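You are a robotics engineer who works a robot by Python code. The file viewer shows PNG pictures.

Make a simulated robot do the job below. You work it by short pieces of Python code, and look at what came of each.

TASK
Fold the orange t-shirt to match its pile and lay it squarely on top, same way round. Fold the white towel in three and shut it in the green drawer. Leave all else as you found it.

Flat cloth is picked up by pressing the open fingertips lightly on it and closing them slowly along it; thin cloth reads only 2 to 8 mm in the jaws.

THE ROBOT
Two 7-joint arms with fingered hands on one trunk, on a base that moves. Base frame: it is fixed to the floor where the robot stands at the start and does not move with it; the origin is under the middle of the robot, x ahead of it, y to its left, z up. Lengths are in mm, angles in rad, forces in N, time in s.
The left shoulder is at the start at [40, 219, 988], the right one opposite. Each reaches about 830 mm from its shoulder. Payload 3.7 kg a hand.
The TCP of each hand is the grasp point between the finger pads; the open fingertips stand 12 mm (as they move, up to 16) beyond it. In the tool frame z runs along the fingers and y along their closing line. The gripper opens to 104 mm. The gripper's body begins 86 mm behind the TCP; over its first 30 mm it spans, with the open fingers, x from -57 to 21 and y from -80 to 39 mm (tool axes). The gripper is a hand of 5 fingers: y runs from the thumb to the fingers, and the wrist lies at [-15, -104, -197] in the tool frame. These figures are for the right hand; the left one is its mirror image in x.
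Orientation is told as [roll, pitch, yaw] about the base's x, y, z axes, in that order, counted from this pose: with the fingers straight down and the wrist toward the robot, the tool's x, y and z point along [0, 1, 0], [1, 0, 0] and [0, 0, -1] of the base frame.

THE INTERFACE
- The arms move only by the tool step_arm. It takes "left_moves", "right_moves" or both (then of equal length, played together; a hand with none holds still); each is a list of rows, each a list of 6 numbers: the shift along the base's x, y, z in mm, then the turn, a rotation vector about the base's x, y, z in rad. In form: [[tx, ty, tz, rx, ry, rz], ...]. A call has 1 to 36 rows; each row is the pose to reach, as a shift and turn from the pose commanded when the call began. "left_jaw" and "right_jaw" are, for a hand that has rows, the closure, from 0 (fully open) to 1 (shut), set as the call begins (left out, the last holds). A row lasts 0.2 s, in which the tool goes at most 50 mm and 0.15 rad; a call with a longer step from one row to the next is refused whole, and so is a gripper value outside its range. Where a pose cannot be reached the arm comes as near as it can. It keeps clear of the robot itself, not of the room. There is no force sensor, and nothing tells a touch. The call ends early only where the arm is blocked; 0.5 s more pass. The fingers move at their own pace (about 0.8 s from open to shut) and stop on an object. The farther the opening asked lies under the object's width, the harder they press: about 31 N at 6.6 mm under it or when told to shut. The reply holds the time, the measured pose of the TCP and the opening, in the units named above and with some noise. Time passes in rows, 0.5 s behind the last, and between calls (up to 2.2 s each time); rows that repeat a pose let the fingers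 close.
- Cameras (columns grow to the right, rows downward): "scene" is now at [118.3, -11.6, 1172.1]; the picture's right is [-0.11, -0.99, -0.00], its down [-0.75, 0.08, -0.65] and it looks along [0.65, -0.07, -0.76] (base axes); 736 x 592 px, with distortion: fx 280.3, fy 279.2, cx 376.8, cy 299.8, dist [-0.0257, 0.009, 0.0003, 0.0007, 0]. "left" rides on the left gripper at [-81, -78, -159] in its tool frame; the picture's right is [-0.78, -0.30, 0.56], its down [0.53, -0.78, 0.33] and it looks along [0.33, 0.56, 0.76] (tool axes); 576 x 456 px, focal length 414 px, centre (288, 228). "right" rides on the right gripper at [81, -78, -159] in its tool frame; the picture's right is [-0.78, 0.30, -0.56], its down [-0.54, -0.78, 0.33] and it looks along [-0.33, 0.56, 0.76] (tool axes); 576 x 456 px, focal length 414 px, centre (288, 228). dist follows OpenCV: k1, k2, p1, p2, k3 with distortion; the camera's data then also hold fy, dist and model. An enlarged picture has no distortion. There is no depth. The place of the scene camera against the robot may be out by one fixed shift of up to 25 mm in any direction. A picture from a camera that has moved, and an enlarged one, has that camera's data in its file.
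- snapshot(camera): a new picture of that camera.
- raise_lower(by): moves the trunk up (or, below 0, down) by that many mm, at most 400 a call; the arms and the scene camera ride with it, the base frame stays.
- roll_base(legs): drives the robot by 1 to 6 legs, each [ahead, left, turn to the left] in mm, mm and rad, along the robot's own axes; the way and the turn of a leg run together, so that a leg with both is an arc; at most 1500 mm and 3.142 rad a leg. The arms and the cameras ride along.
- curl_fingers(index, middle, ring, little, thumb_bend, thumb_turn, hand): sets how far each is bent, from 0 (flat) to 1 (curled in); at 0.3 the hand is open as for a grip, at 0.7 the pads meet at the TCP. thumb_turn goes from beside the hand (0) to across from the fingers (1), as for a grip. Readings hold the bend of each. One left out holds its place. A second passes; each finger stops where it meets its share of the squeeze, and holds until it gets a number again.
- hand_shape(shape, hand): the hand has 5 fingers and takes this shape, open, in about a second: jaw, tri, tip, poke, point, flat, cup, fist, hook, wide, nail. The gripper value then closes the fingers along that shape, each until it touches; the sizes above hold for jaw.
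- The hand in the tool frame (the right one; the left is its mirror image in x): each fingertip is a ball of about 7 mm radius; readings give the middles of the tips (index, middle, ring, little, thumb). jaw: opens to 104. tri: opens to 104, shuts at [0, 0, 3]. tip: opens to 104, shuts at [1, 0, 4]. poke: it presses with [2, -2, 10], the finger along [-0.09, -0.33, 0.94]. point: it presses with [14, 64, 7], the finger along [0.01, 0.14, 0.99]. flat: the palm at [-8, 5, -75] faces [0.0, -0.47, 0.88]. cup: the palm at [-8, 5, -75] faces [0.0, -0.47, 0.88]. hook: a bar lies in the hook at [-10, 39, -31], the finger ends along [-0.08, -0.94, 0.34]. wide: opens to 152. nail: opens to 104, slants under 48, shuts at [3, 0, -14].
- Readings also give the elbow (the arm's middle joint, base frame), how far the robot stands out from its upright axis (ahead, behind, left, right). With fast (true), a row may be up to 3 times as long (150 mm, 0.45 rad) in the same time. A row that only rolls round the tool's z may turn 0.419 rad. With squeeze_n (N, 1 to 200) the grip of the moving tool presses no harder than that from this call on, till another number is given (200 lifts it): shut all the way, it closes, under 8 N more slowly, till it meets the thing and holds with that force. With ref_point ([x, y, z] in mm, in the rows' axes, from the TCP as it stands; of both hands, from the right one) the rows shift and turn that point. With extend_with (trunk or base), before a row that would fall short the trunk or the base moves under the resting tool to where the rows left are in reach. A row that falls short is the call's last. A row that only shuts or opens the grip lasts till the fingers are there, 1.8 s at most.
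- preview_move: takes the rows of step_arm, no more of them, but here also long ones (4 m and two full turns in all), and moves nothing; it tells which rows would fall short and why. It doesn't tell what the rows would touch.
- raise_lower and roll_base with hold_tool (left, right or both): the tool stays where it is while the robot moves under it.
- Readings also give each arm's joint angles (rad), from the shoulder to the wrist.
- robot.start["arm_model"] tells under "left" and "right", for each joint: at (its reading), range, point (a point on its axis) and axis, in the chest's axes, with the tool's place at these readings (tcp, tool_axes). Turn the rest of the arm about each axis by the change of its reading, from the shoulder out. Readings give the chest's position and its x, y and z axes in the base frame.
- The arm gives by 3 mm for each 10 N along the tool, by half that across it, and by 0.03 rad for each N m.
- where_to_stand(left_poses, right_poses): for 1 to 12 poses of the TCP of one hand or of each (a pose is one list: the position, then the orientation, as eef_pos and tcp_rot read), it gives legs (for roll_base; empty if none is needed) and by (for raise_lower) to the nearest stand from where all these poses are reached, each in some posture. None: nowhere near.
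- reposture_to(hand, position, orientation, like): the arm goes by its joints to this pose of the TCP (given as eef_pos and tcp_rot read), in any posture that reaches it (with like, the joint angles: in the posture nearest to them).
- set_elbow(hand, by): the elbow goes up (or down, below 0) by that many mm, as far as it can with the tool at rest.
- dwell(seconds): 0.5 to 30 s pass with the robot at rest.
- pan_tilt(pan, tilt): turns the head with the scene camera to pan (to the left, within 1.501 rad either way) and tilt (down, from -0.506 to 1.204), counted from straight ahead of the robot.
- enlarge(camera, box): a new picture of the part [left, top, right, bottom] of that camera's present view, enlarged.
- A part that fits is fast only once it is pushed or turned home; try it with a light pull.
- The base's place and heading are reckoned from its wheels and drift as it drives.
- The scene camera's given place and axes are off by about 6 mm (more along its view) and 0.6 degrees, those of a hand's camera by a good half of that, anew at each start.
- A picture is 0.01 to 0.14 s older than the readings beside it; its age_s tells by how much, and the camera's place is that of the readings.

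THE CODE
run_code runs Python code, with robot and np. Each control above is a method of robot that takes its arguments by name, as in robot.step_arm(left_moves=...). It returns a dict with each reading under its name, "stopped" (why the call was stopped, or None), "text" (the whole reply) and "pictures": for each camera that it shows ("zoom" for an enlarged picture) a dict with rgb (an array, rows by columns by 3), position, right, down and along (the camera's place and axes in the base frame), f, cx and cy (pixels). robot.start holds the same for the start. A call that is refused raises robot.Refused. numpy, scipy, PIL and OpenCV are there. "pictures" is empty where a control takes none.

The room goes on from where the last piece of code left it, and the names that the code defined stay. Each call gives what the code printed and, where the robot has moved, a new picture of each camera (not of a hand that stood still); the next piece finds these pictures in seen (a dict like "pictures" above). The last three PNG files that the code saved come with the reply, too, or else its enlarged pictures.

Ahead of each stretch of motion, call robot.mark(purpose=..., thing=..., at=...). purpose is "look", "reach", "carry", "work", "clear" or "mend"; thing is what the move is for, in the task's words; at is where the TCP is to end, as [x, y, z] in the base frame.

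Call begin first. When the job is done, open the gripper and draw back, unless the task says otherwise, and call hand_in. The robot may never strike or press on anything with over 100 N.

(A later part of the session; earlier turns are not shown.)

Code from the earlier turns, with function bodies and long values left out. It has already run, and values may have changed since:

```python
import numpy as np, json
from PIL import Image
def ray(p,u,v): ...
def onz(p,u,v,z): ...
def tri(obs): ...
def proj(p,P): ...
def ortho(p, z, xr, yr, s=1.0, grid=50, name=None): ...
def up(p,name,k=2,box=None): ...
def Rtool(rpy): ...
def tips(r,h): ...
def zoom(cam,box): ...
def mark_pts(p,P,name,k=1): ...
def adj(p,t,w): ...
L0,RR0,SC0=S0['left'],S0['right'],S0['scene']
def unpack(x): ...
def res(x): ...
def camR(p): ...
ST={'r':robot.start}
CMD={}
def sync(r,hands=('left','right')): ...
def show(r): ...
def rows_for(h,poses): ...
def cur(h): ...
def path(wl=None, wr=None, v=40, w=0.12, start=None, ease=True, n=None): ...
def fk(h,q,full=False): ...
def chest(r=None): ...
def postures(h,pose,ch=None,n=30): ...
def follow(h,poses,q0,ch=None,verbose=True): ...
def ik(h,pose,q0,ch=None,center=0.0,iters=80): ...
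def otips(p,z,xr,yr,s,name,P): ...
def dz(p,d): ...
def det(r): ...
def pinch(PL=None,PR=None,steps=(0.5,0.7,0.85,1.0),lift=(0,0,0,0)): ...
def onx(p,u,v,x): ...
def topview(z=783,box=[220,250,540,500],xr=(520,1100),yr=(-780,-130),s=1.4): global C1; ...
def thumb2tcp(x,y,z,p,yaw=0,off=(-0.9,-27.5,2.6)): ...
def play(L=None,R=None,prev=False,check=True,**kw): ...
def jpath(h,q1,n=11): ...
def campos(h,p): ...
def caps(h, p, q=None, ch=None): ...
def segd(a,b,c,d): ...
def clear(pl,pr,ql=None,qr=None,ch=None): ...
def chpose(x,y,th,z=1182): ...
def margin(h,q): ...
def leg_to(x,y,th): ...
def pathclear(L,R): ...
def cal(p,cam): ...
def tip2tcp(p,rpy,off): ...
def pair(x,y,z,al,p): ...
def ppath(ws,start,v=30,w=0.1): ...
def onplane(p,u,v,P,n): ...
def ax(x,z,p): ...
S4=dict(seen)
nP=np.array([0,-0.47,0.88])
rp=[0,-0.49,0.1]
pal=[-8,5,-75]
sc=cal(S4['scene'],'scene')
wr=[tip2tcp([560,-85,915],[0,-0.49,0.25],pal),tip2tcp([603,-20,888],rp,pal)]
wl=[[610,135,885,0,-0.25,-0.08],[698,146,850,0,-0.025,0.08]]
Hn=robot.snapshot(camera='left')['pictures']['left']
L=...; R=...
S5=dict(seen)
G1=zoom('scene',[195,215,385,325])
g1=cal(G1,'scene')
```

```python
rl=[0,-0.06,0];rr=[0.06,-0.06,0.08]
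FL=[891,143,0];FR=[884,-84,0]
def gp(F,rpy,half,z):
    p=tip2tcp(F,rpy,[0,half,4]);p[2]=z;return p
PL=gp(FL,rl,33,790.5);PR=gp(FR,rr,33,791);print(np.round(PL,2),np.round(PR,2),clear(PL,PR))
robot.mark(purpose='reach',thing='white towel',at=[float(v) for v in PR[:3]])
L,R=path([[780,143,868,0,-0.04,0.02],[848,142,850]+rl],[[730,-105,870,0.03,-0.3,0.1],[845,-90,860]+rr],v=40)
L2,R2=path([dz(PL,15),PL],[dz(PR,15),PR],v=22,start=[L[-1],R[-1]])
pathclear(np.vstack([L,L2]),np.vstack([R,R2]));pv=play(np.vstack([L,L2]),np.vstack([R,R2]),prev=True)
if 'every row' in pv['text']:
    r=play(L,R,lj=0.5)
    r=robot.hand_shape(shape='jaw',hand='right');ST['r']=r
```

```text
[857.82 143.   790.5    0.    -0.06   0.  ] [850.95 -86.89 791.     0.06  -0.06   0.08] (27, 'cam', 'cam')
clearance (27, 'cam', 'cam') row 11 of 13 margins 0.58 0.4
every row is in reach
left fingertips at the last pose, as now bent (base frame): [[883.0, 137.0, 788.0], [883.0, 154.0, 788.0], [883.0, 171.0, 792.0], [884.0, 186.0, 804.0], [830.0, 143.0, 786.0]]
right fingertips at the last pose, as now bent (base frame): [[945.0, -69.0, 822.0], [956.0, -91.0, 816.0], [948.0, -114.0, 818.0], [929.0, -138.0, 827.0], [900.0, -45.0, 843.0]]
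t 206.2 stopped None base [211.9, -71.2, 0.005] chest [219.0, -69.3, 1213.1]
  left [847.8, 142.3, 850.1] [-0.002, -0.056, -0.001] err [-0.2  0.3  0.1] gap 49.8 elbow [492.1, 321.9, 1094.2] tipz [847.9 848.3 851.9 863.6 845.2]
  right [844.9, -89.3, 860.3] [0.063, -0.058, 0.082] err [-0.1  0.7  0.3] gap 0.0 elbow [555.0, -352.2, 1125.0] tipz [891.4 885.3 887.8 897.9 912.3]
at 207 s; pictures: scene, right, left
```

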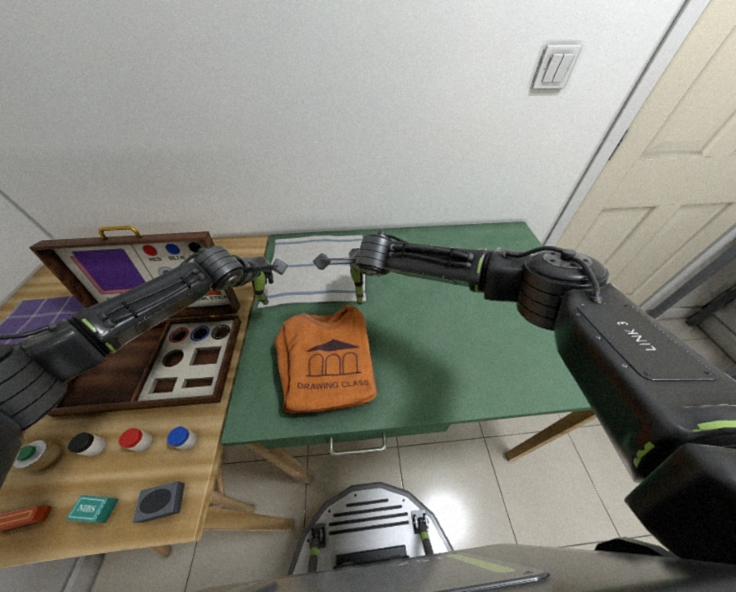

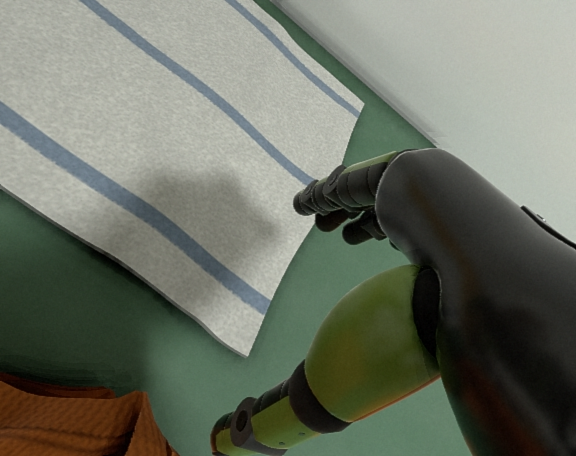

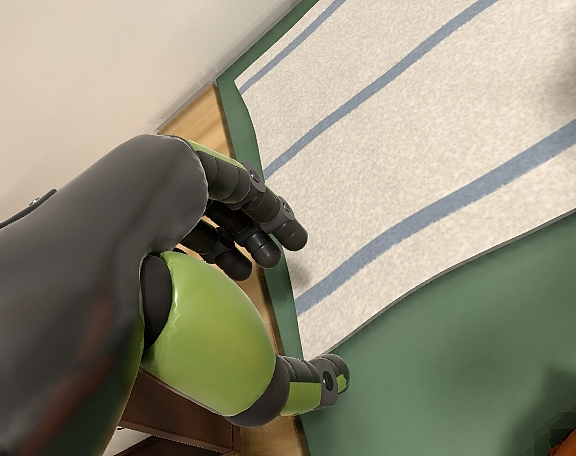

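```python
r=play(L2,R2,rj=0.5);det(r)
def pinch2(FL,FR,rl,rr,zl,zr,side=1,sq=12):
    for j,half,zz in ((0.63,26.5,0),(0.76,19.5,-0.3),(0.88,13,-0.6),(1.0,9,-1)):
        a=tip2tcp(FL,rl,[0,side*half,4]);b=tip2tcp(FR,rr,[0,side*half,4]);a[2]=zl+zz;b[2]=zr+zz
        r=play([a],[b],lj=j,rj=j,quiet=True,squeeze_n=sq)
        print(j,[(h,r[h+'_finger_gap'],(np.array(r[h+'_eef_pos'])-CMD[h][0]).round(1).tolist()) for h in('left','right')])
    det(r);return r
e=[r[h+'_eef_pos'][2]-CMD[h][0][2] for h in('left','right')]
if min(e)>0.8 and max(e)<5:
    r=pinch2(FL,FR,rl,rr,790.5,791)
    D1=zoom('right',[100,160,400,420]);D2=zoom('left',[176,160,476,420])
```

```text
t 211.1 stopped None base [211.8, -71.2, 0.005] chest [217.7, -69.1, 1211.9]
  left [857.1, 142.8, 791.2] [-0.002, -0.058, -0.001] err [-0.7 -0.2  0.7] gap 50.1 elbow [495.1, 297.2, 1066.9] tipz [789.  789.5 793.1 804.8 786.2]
  right [850.9, -86.5, 792.7] [0.063, -0.059, 0.082] err [-0.   0.4  1.7] gap 50.7 elbow [548.1, -322.1, 1092.1] tipz [790.8 790.3 792.6 804.  787.6]
left [0.5, 0.5, 0.5, 0.5, 0.51, 1.0] [[-5.7, 33.2, 4.1], [11.8, 33.1, 3.6], [27.2, 33.3, 0.0], [42.8, 35.7, -11.6], [0.7, -34.4, 3.0]]
right [0.51, 0.5, 0.52, 0.51, 0.5, 1.0] [[6.2, 30.9, 4.1], [-11.2, 32.9, 3.6], [-27.2, 31.1, 0.2], [-42.6, 34.2, -12.0], [0.4, -32.8, 3.2]]
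at 211 s; pictures: scene, right, left
```

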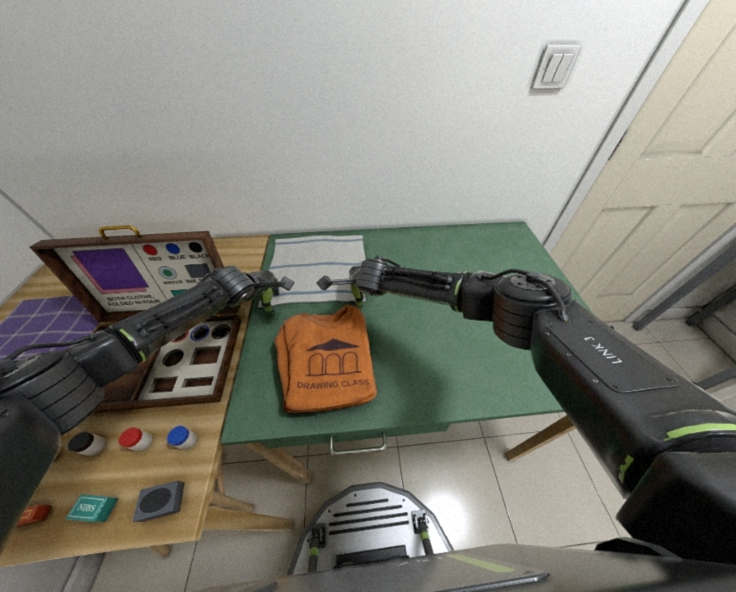

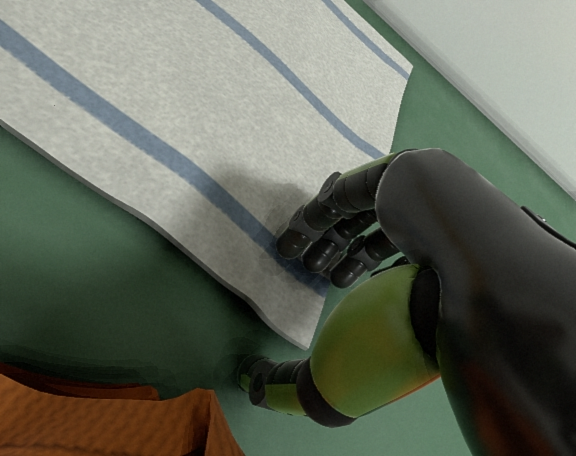

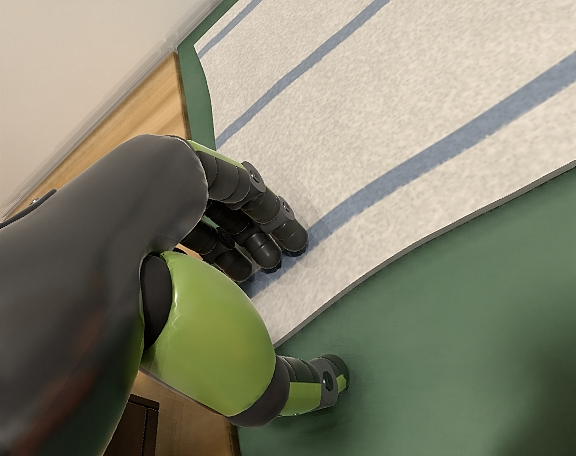

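```python
r=pinch2(FL,FR,rl,rr,789,790.5)
D1=zoom('right',[100,160,400,420]);D2=zoom('left',[176,160,476,420])
```

```text
0.63 [('left', 38.1, [-1.4, -0.2, 1.2]), ('right', 43.0, [-1.5, 0.3, 2.3])]
0.76 [('left', 29.4, [-1.2, -0.5, 1.6]), ('right', 26.2, [-0.7, 0.5, 1.8])]
0.88 [('left', 16.5, [-0.4, -0.7, 1.2]), ('right', 15.2, [0.3, 0.5, 1.5])]
1.0 [('left', 10.6, [-0.7, -0.4, 2.0]), ('right', 13.0, [-0.0, 0.7, 1.9])]
left [0.68, 0.69, 0.69, 0.69, 0.67, 1.0] [[-5.7, 10.9, 3.3], [10.5, 9.0, 3.0], [26.5, 8.5, 1.5], [43.1, 9.8, -12.7], [-1.1, -6.4, 0.7]]
right [0.69, 0.68, 0.7, 0.69, 0.66, 1.0] [[6.0, 10.0, 2.2], [-11.2, 10.3, 2.0], [-27.1, 7.9, 0.4], [-42.8, 10.0, -11.8], [1.4, -6.4, 0.8]]
at 214 s; pictures: scene, right, left, 286_zoom.png, 287_zoom.png
```

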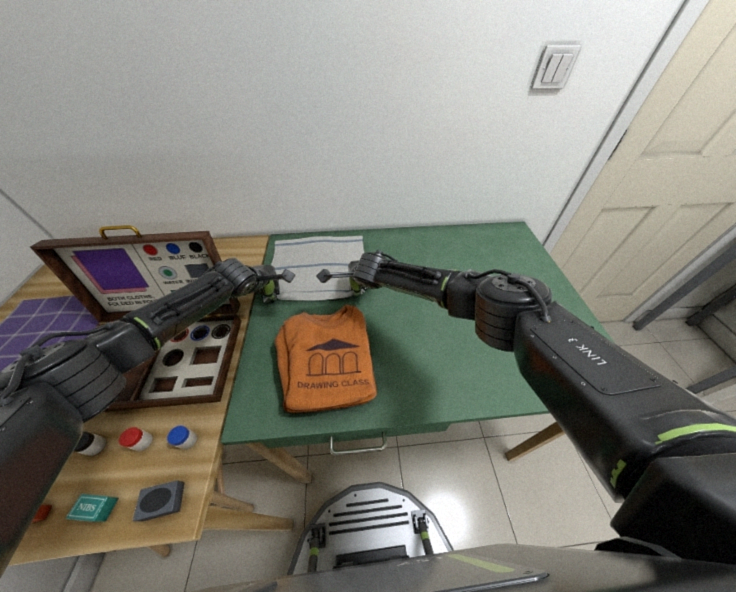

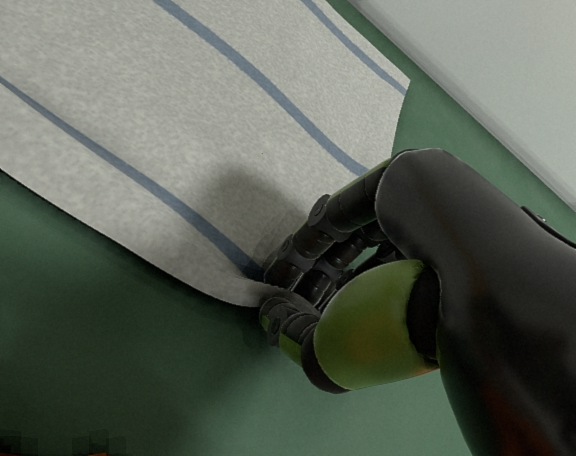

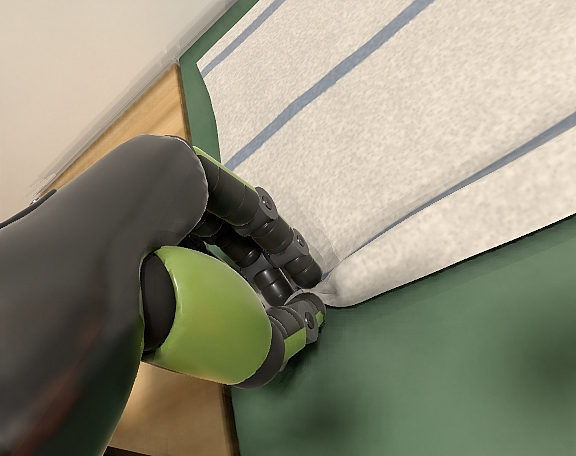

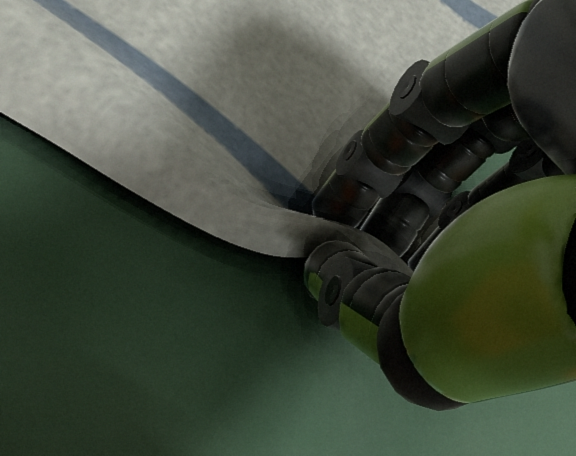

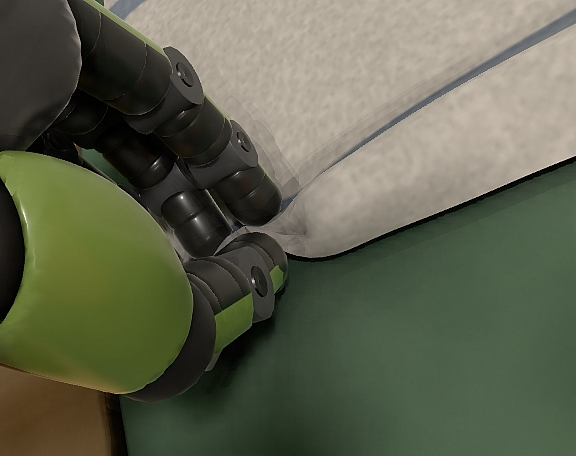

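```python
robot.mark(purpose='carry',thing='white towel',at=[630,-431,805])
tL,tR=cur('left'),cur('right');tL[2]=tR[2]=0;print(tL,tR)
def both(dx,dy,z,p):
    return list(tL+[dx,dy,z,0,p+0.06,0]),list(tR+[dx,dy,z,0,p+0.06,0])
def bpath(ws,**k):
    P=[both(*w) for w in ws];return path([p[0] for p in P],[p[1] for p in P],**k)
L,R=bpath([(2,-2,825,-0.08),(8,-12,885,-0.15)],v=25)
r=play(L,R);det(r)
```

```text
[881.776 143.      0.      0.     -0.06    0.   ] [874.825 -84.976   0.      0.06   -0.06    0.08 ]
t 216.8 stopped None base [211.8, -71.2, 0.005] chest [219.3, -69.4, 1211.6]
  left [889.1, 130.7, 885.1] [0.0, -0.149, 0.002] err [-0.7 -0.3  0.1] gap 4.6 elbow [509.1, 304.0, 1103.0] tipz [883.1 883.2 884.2 897.  883.9]
  right [882.6, -97.1, 884.4] [0.06, -0.149, 0.08] err [-0.2 -0.1 -0.6] gap 6.7 elbow [559.0, -347.9, 1134.8] tipz [882.8 881.3 884.2 895.2 882.2]
left [0.67, 0.7, 0.71, 0.71, 0.69, 1.0] [[-6.2, 11.4, 3.7], [11.6, 8.1, 3.1], [27.2, 4.3, 1.6], [43.3, 6.0, -11.1], [-0.6, -5.5, 0.4]]
right [0.67, 0.67, 0.71, 0.71, 0.68, 1.0] [[6.0, 11.8, 3.8], [-10.5, 10.7, 4.1], [-26.8, 6.1, -0.5], [-41.6, 7.3, -12.3], [0.6, -6.0, 1.4]]
at 217 s; pictures: scene, right, left
```

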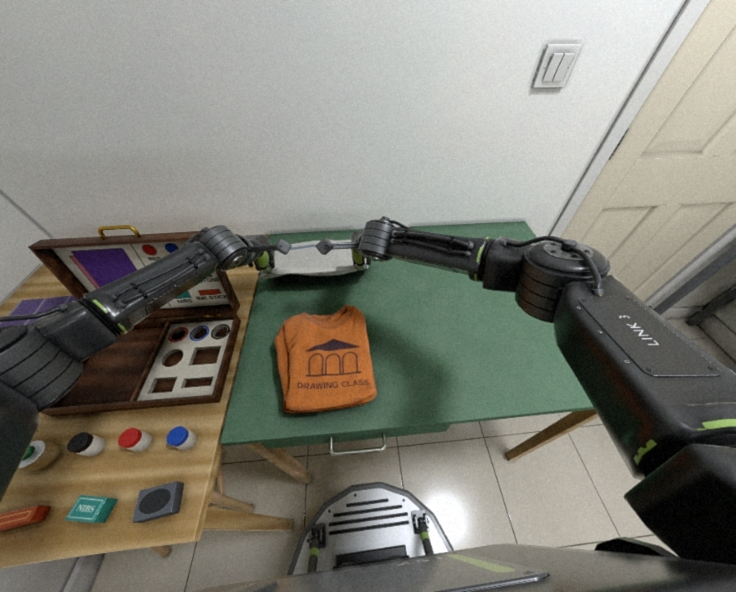

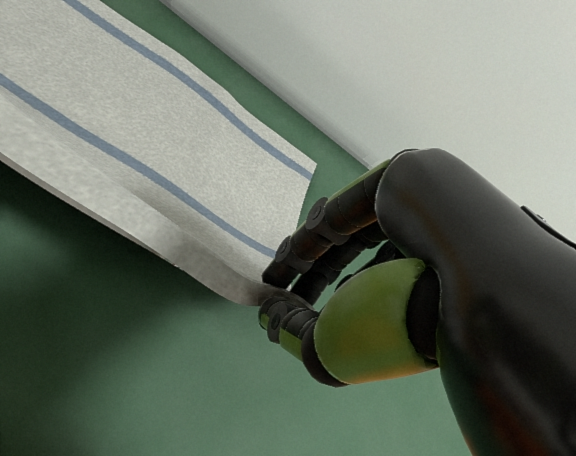

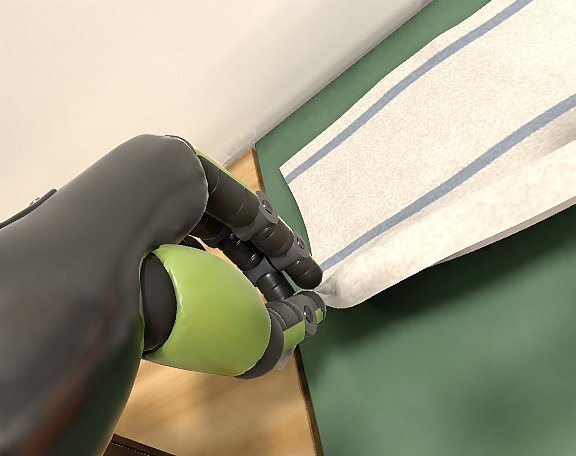

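```python
L,R=bpath([(14,-35,990,-0.25),(12,-90,1085,-0.32),(4,-182,1120,-0.35)],v=35)
r=play(L,R)
leg=leg_to(130,-235,0.0);print(leg)
r=robot.roll_base(legs=[leg]);sync(r);show(r);det(r);print(r['left_joint angles'],r['right_joint angles'])
G1=zoom('scene',[260,150,500,380]);
```

```text
t 220.4 stopped None base [211.8, -71.2, 0.005] chest [219.5, -71.4, 1214.0]
  left [885.0, -41.4, 1120.0] [0.004, -0.349, 0.002] err [-0.8 -2.4  0. ] gap 1.8 elbow [564.1, 214.9, 1197.9] tipz [1119.9 1118.6 1121.2 1132.7 1116.5]
  right [878.6, -267.8, 1118.7] [0.066, -0.347, 0.082] err [-0.2 -0.8 -1.3] gap 7.0 elbow [493.0, -499.9, 1235.1] tipz [1119.5 1117.3 1119.6 1130.1 1115.7]
[-82.20932958326226, -163.59515874985786, -0.005]
t 222.7 stopped None base [137.0, -238.3, 0.0] chest [137.5, -239.9, 1213.9]
  left [803.4, -211.0, 1120.6] [0.005, -0.351, -0.002] err [0. 0. 0.] gap 1.8 elbow [483.8, 47.1, 1197.9] tipz [1120.5 1119.3 1121.8 1133.3 1117.1]
  right [797.7, -438.0, 1118.6] [0.063, -0.353, 0.075] err [0. 0. 0.] gap 7.0 elbow [411.0, -667.9, 1234.9] tipz [1119.5 1117.3 1119.6 1130.2 1115.6]
left [0.68, 0.7, 0.71, 0.71, 0.7, 1.0] [[-7.0, 10.1, 3.8], [11.1, 6.9, 4.0], [26.7, 2.0, -0.4], [42.6, 4.5, -11.7], [-1.5, -4.8, 2.0]]
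right [0.67, 0.67, 0.71, 0.71, 0.68, 1.0] [[6.0, 11.8, 3.8], [-10.2, 11.8, 5.1], [-26.8, 6.1, -0.5], [-41.6, 7.3, -12.3], [1.3, -5.4, 1.3]]
[1.499, 0.264, -1.269, 1.377, 0.572, -1.332, 1.07] [1.653, 0.792, -1.517, 1.573, 0.929, -0.923, 0.932]
at 223 s; pictures: scene, right, left, 295_zoom.png
```

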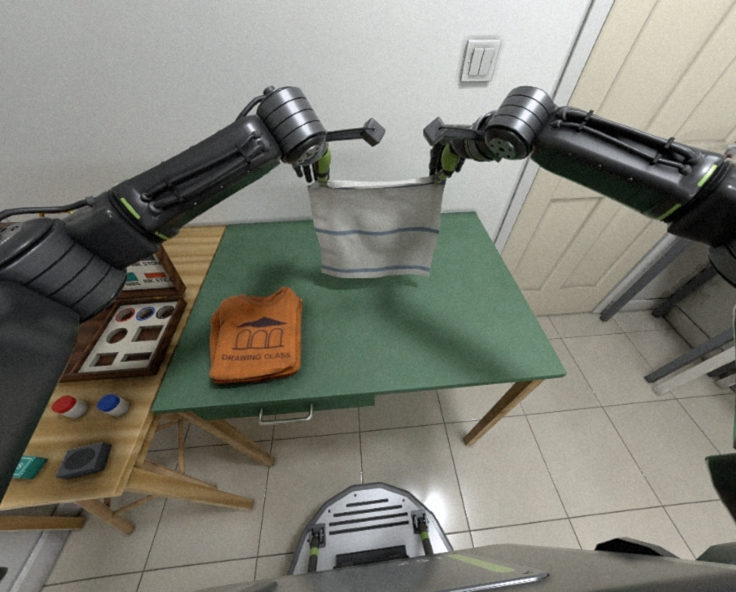

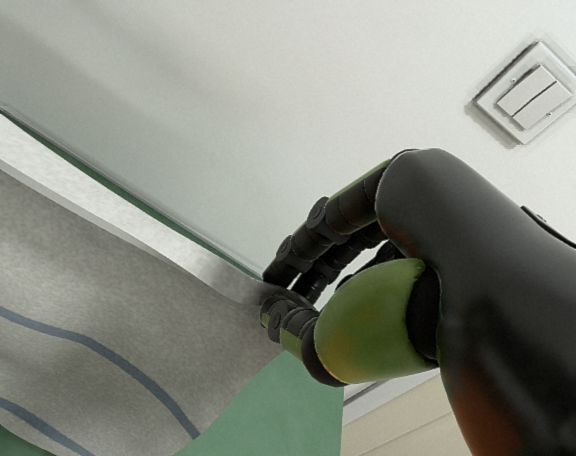

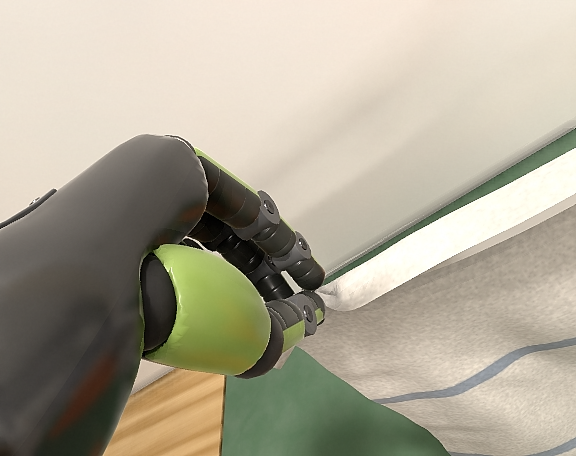

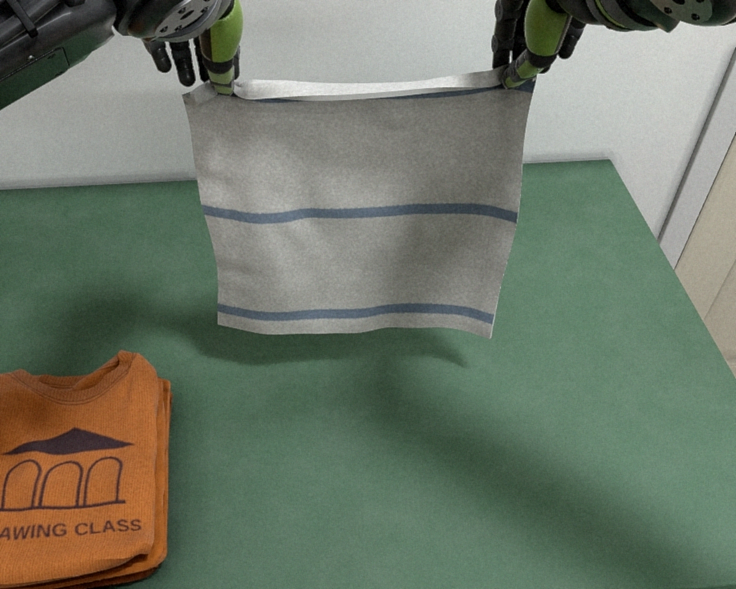

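```python
robot.mark(purpose='work',thing='white towel',at=[600,-438,803])
tL=np.array([3,-211,0,0,-0.06,0]);tR=np.array([-3,-438.5,0,0.06,-0.06,0.075])
L,R=bpath([(778,0,1068,-0.33),(750,0,1043,-0.3),(688,0,988,-0.25),(618,0,920,-0.18),(568,0,872,-0.12),(548,0,852,-0.08)],v=27)
r=play(L,R);det(r)
topview(783,box=[250,280,520,440],xr=(470,850),yr=(-540,-80),s=1.8)
```

```text
t 228.6 stopped None base [137.0, -238.2, 0.0] chest [136.2, -238.8, 1213.6]
  left [551.6, -208.1, 851.8] [0.0, -0.081, 0.005] err [ 0.6  2.9 -0.2] gap 1.6 elbow [414.9, 99.9, 1045.8] tipz [848.8 848.4 852.4 863.8 849.4]
  right [544.6, -436.8, 852.6] [0.061, -0.082, 0.072] err [-0.4  1.7  0.6] gap 6.2 elbow [319.9, -728.9, 1136.1] tipz [849.7 849.6 851.4 862.9 849.7]
left [0.68, 0.7, 0.71, 0.71, 0.7, 1.0] [[-7.0, 9.2, 3.8], [11.1, 6.9, 4.0], [26.7, 2.0, -0.4], [42.6, 4.5, -11.7], [-1.5, -4.8, 2.0]]
right [0.67, 0.68, 0.71, 0.71, 0.68, 1.0] [[5.6, 9.1, 4.0], [-10.8, 10.8, 3.2], [-26.9, 5.1, 0.0], [-41.6, 7.3, -12.3], [1.4, -6.0, 2.5]]
at 229 s; pictures: scene, right, left, a.png, o.png
```

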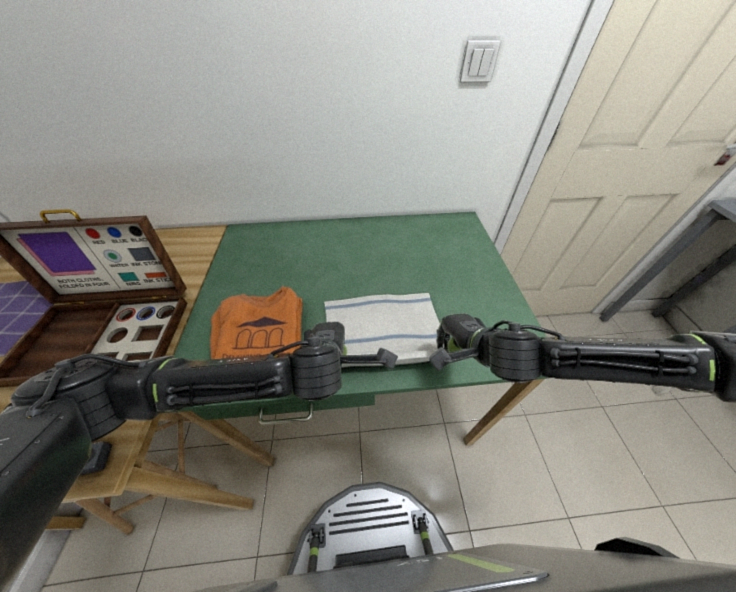

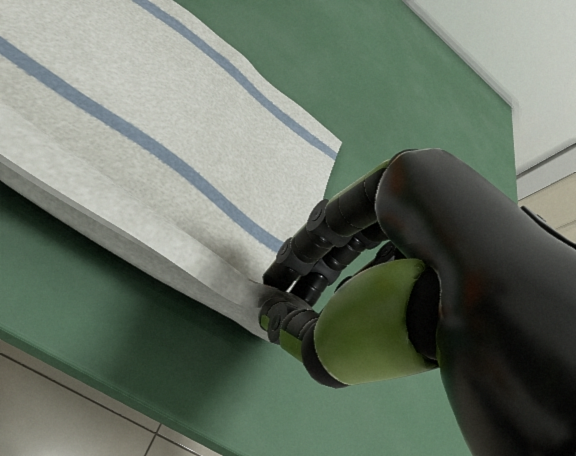

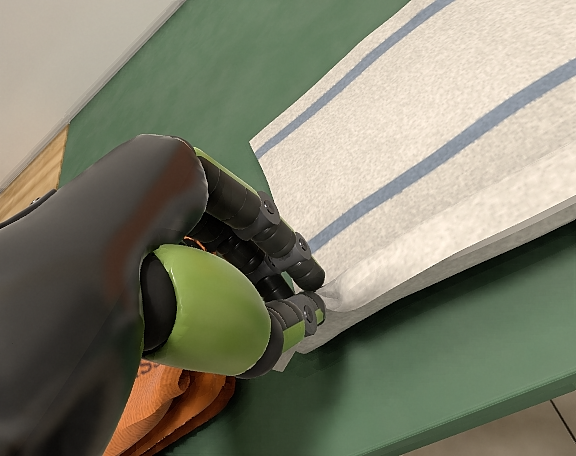

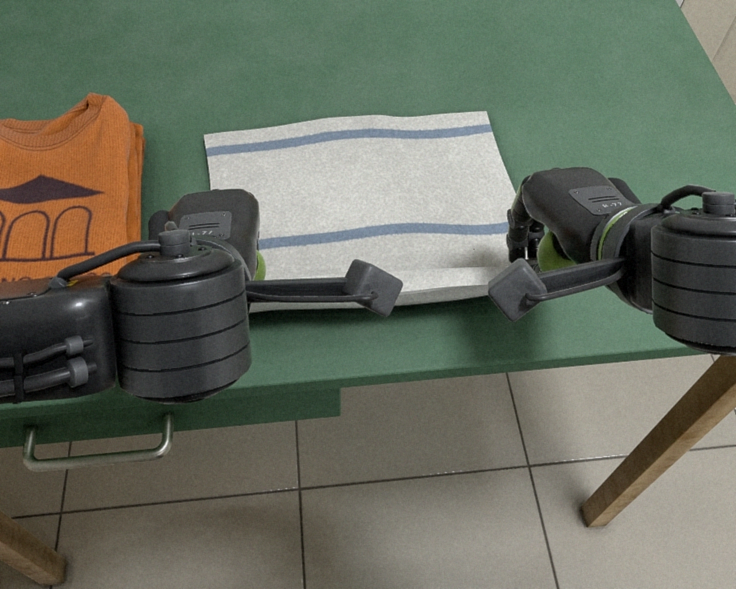

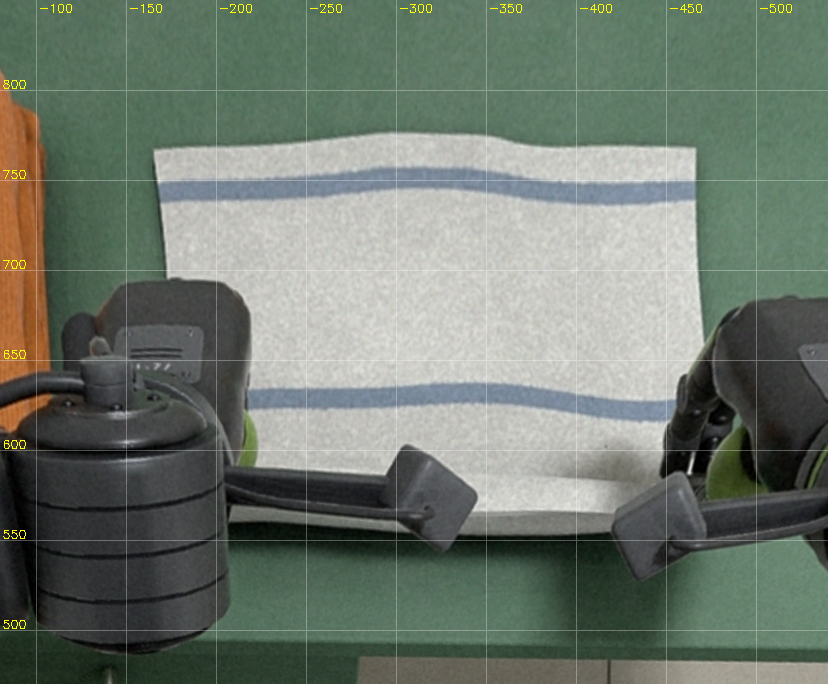

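```python
tL=np.array([1,-210,0,0,-0.06,0]);tR=np.array([-2,-438,0,0.06,-0.06,0.075])
L,R=bpath([(578,0,848,0),(608,0,828,0.08),(624,0,808,0.14),(627,0,803,0.15)],v=18)
r=play(L,R,quiet=True)
robot.mark(purpose='clear',thing='white towel',at=[680,-438,830])
P=[both(627,0,804,0.15),both(628,0,806,0.13)]
r=play([p[0] for p in P],[p[1] for p in P],lj=0.6,rj=0.6);det(r)
```

```text
t 231.4 stopped None base [137.0, -238.2, 0.0] chest [137.1, -238.7, 1213.1]
  left [629.0, -207.1, 805.4] [0.002, 0.131, 0.004] err [ 0.   2.9 -0.6] gap 40.2 elbow [431.8, 75.1, 1055.1] tipz [797.8 797.6 801.7 813.3 806.8]
  right [625.6, -436.6, 806.3] [0.058, 0.133, 0.075] err [-0.4  1.4  0.3] gap 41.0 elbow [383.2, -681.9, 1132.0] tipz [798.7 798.1 800.4 810.9 807. ]
left [0.54, 0.54, 0.54, 0.55, 0.55, 1.0] [[-6.4, 27.4, 4.0], [11.6, 28.6, 4.1], [27.3, 28.1, 0.1], [42.8, 29.0, -11.7], [0.7, -28.7, 2.4]]
right [0.54, 0.54, 0.54, 0.55, 0.55, 1.0] [[5.8, 27.9, 4.3], [-11.3, 27.8, 3.9], [-27.2, 27.8, 0.7], [-42.6, 29.1, -11.0], [-0.6, -28.7, 3.1]]
at 232 s; pictures: scene, right, left
```

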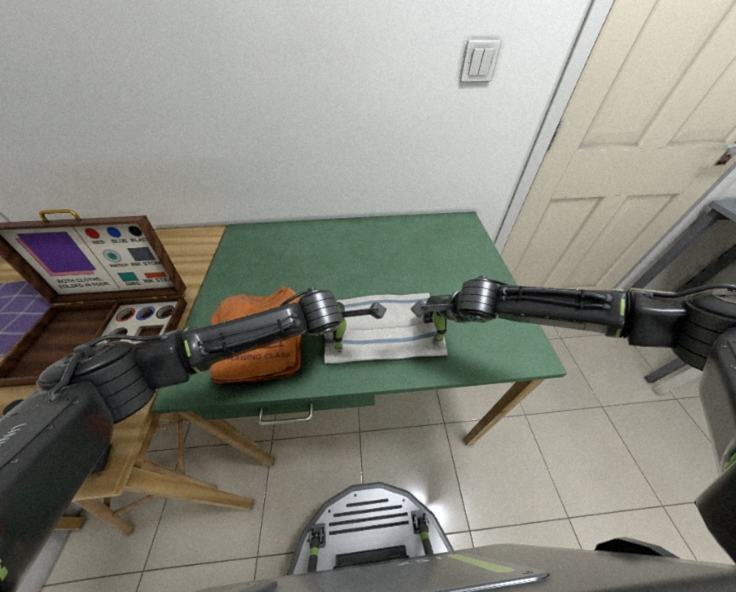

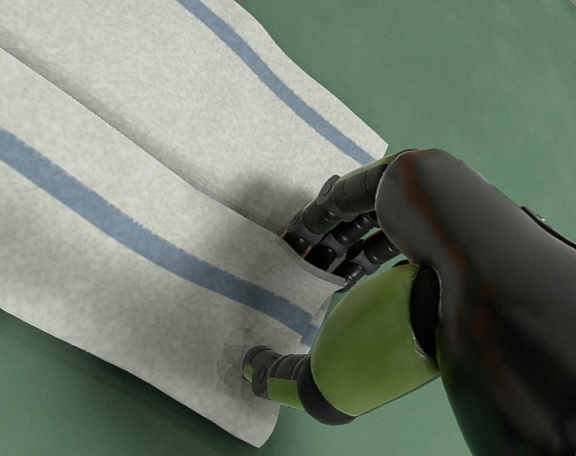

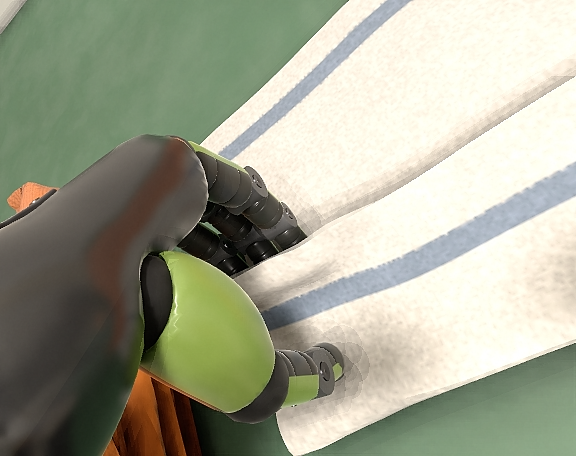

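```python
robot.mark(purpose='reach',thing='white towel',at=[760,-434,791])
rl=[0,0.01,0];rr=[0,0.01,0]
L,R=path([[655,-209,809,0,0.1,0],[690,-205,830,0,0.06,0],[755,-199,838]+rl],[[652,-438,810,0.05,0.1,0.06],[688,-437,831,0.03,0.06,0.04],[755,-434,838]+rr],v=28)
r=play(L,R,lj=0.5,rj=0.5)
topview(786,box=[250,270,520,430],xr=(470,850),yr=(-540,-80),s=1.8)
```

```text
t 234.0 stopped None base [137.0, -238.2, 0.0] chest [138.4, -238.6, 1214.5]
  left [755.9, -196.4, 837.4] [-0.002, 0.014, 0.002] err [ 0.9  2.6 -0.6] gap 50.4 elbow [458.1, 36.0, 1085.1] tipz [832.9 832.9 837.  849.4 835.1]
  right [755.1, -432.6, 838.2] [0.0, 0.012, -0.002] err [0.1 1.4 0.2] gap 51.8 elbow [436.0, -621.0, 1140.0] tipz [833.9 833.5 837.8 849.8 835. ]
at 234 s; pictures: scene, right, left, a.png, o.png
```

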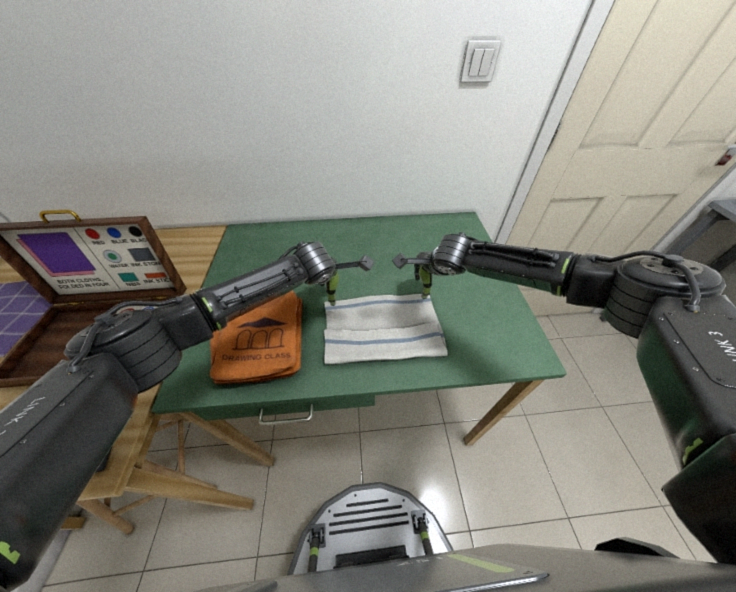

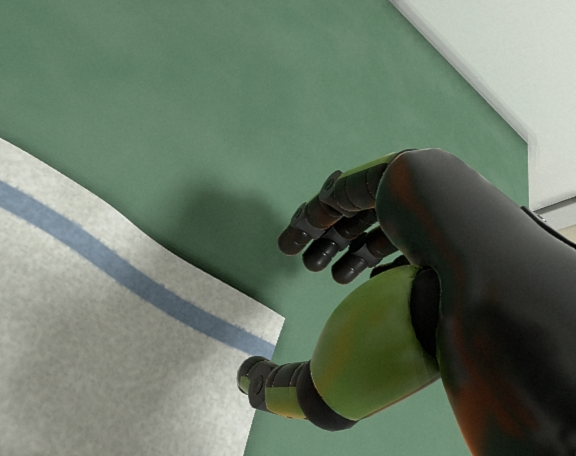

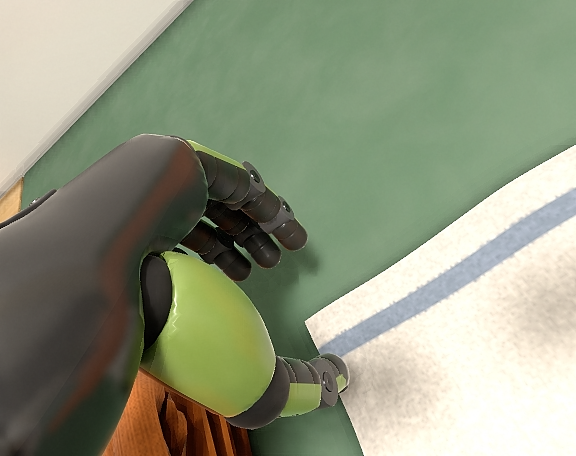

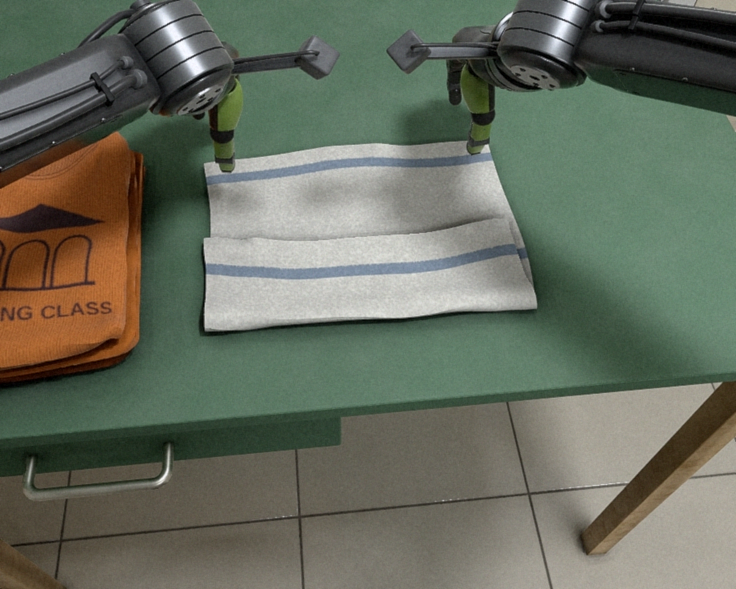

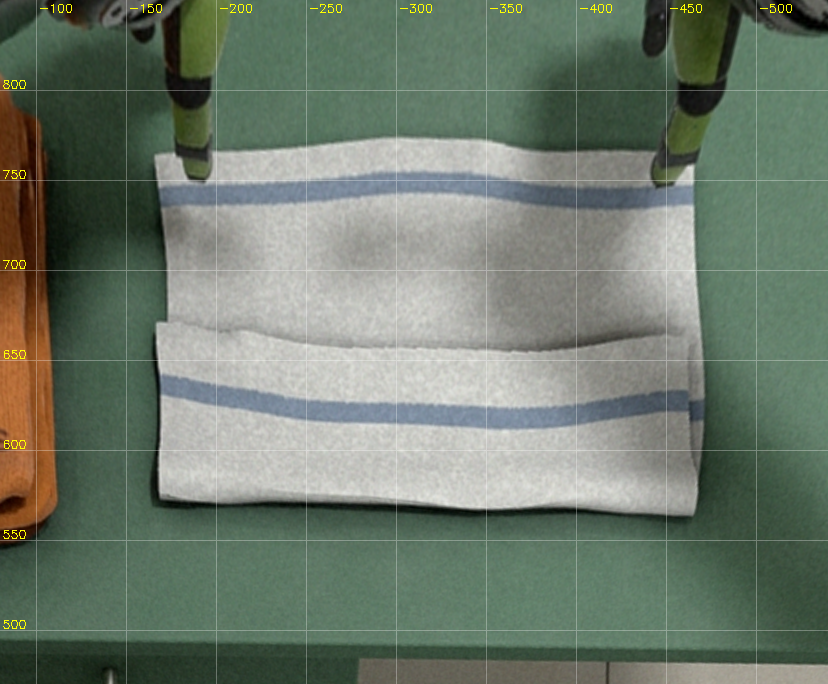

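```python
FL=[727,-201,0];FR=[727,-434,0]
PL=gp(FL,rl,-33.5,789.8);PR=gp(FR,rr,-33.5,790.5)
L,R=path([dz(PL,12),PL],[dz(PR,12),PR],v=22)
r=play(L,R);det(r)
e=[r[h+'_eef_pos'][2]-CMD[h][0][2] for h in('left','right')]
adjz=[min(0,v-t) for v,t in zip(e,(1.4,2.0))];print(adjz)
if min(adjz)>-2 and max(e)<5:
    r=pinch2(FL,FR,rl,rr,789.8+adjz[0],790.5+adjz[1],side=-1)
    robot.mark(purpose='work',thing='white towel',at=[620,-434,808])
    L,R=path([[733,-201,808,0,-0.02,0],[720,-201,830,0,-0.1,0]],[[733,-434,808,0,-0.02,0],[720,-434,830,0,-0.1,0]],v=16)
    r=play(L,R);det(r)
```

```text
t 235.3 stopped None base [137.0, -238.1, 0.0] chest [137.6, -238.5, 1214.9]
  left [761.0, -199.1, 790.5] [-0.004, 0.014, 0.002] err [0.5 1.9 0.7] gap 50.7 elbow [451.1, 14.0, 1065.0] tipz [786.  786.  790.  802.4 788.2]
  right [760.7, -432.3, 791.1] [0.0, 0.012, 0.0] err [0.2 1.7 0.6] gap 51.8 elbow [437.9, -602.0, 1113.1] tipz [786.8 786.4 790.7 802.7 788.6]
left [0.5, 0.5, 0.5, 0.5, 0.52, 1.0] [[-6.1, 32.6, 4.1], [11.1, 32.8, 4.0], [28.8, 33.0, -0.1], [43.1, 35.8, -12.6], [0.2, -34.1, 2.8]]
right [0.5, 0.5, 0.5, 0.5, 0.5, 1.0] [[5.8, 32.7, 3.9], [-11.1, 32.8, 4.3], [-28.5, 33.9, 0.0], [-43.2, 35.4, -12.0], [0.7, -34.1, 2.9]]
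[np.float64(-0.7000000000000681), np.float64(-1.3999999999999773)]
0.63 [('left', 40.6, [-0.3, 2.2, 0.8]), ('right', 40.6, [-0.2, 1.6, 2.2])]
0.76 [('left', 22.1, [0.5, 2.3, -0.4]), ('right', 21.0, [0.8, 1.5, 1.4])]
0.88 [('left', 15.8, [0.2, 2.3, -0.3]), ('right', 14.4, [0.9, 1.2, 2.5])]
1.0 [('left', 11.0, [1.0, 1.7, 1.1]), ('right', 10.6, [1.4, 1.5, 3.3])]
left [0.66, 0.66, 0.7, 0.69, 0.66, 1.0] [[-4.8, 12.7, 3.8], [11.0, 13.4, 4.1], [27.6, 8.0, 0.1], [43.7, 9.9, -11.9], [-2.4, -5.0, 0.4]]
right [0.68, 0.67, 0.7, 0.7, 0.67, 1.0] [[6.1, 11.5, 3.1], [-11.0, 12.3, 3.6], [-26.9, 7.5, 0.1], [-43.2, 9.1, -12.3], [2.3, -7.3, 0.3]]
t 240.1 stopped None base [137.0, -238.2, 0.0] chest [137.7, -238.5, 1213.6]
  left [720.4, -198.3, 829.1] [-0.004, -0.098, 0.003] err [ 0.4  2.7 -0.9] gap 10.9 elbow [440.9, 64.1, 1064.1] tipz [826.5 827.3 829.7 841.7 828.2]
  right [719.7, -432.4, 830.5] [0.0, -0.101, -0.002] err [-0.3  1.6  0.5] gap 6.6 elbow [410.0, -651.0, 1124.0] tipz [827.2 828.  831.  843.3 829.5]
left [0.66, 0.66, 0.7, 0.7, 0.66, 1.0] [[-6.5, 12.3, 3.8], [11.1, 12.1, 3.0], [27.6, 8.0, 0.1], [42.1, 9.1, -11.9], [-2.4, -5.0, 0.4]]
right [0.68, 0.69, 0.71, 0.71, 0.68, 1.0] [[7.5, 10.1, 4.3], [-9.8, 8.9, 3.4], [-26.7, 3.9, -0.1], [-43.4, 6.4, -12.2], [2.3, -7.3, 0.3]]
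at 240 s; pictures: scene, right, left
```

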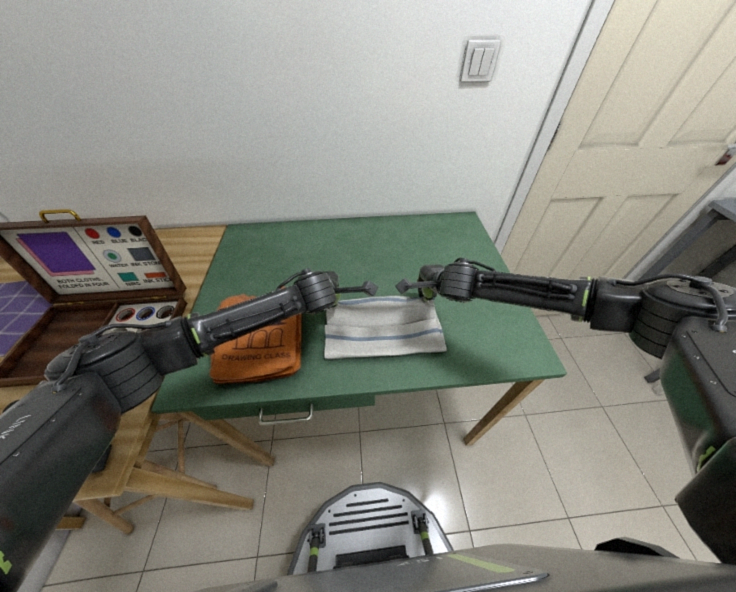

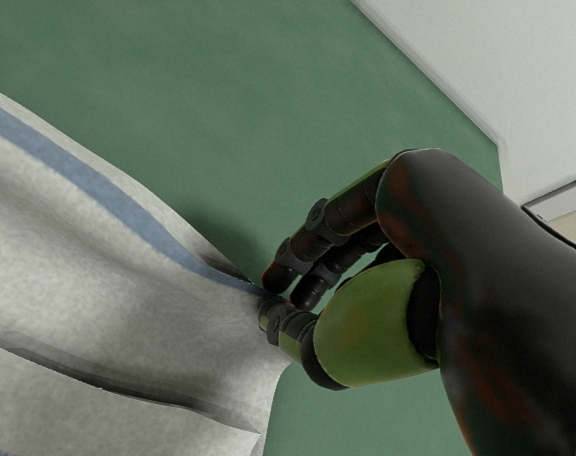

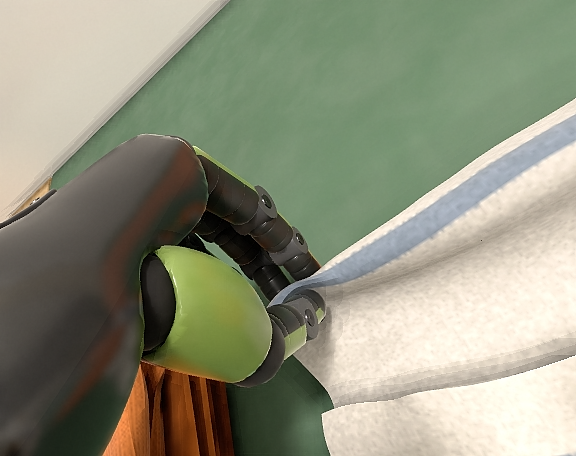

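```python
topview(786,box=[250,270,520,430],xr=(470,850),yr=(-540,-80),s=1.8)
```

```text
at 241 s; pictures: a.png, o.png
```

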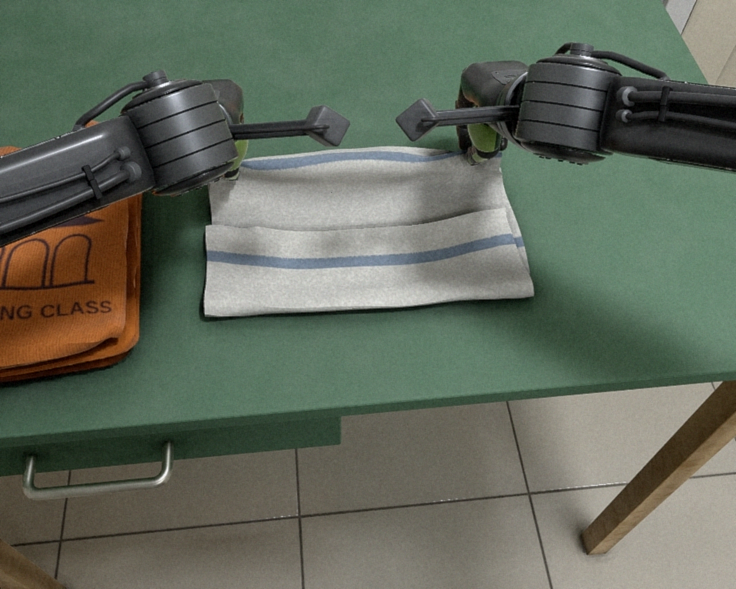

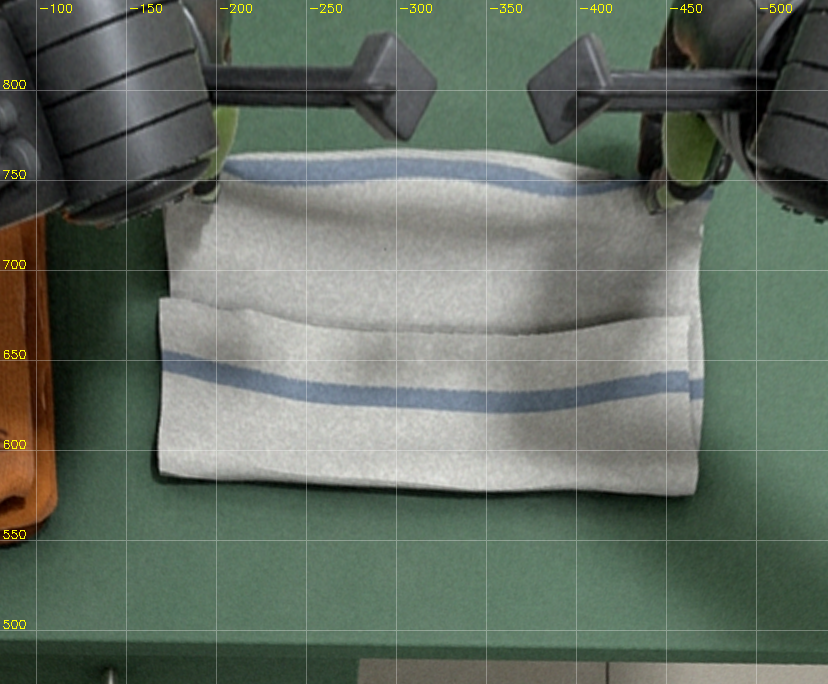

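```python
tL=np.array([5,-202,0,0,-0.06,0]);tR=np.array([-5,-435,0,0,-0.06,0])
L,R=bpath([(690,0,838,-0.17),(658,0,830,-0.25),(636,0,815,-0.3),(629,0,808,-0.3)],v=17)
r=play(L,R,quiet=True)
robot.mark(purpose='clear',thing='white towel',at=[600,-435,855])
P=[both(*w) for w in [(629,0,810,-0.3),(627,0,815,-0.3),(620,0,819,-0.3),(608,0,826,-0.28),(598,0,840,-0.25),(594,0,856,-0.2)]]
r=play([p[0] for p in P],[p[1] for p in P],lj=0.56,rj=0.56);det(r)
topview(790,box=[250,270,520,430],xr=(470,850),yr=(-540,-80),s=1.8)
```

```text
t 244.2 stopped None base [137.0, -238.2, 0.0] chest [136.6, -238.6, 1214.9]
  left [599.3, -199.8, 855.2] [0.0, -0.202, 0.001] err [ 0.3  2.2 -0.8] gap 45.1 elbow [409.8, 106.0, 1044.0] tipz [857.3 857.2 861.6 873.6 846. ]
  right [588.5, -433.5, 856.1] [0.002, -0.199, 0.003] err [-0.5  1.5  0.1] gap 44.2 elbow [343.0, -708.9, 1120.0] tipz [858.  858.  862.3 873.9 846.4]
left [0.53, 0.53, 0.53, 0.53, 0.54, 1.0] [[-5.9, 30.5, 4.1], [10.1, 30.0, 4.1], [28.2, 30.0, -0.4], [42.9, 32.4, -12.1], [0.0, -31.3, 3.0]]
right [0.53, 0.53, 0.53, 0.52, 0.53, 1.0] [[6.4, 30.7, 4.3], [-11.2, 29.8, 4.1], [-27.9, 29.6, -0.4], [-42.3, 32.1, -11.8], [-0.5, -30.7, 3.7]]
at 244 s; pictures: scene, right, left, a.png, o.png
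```

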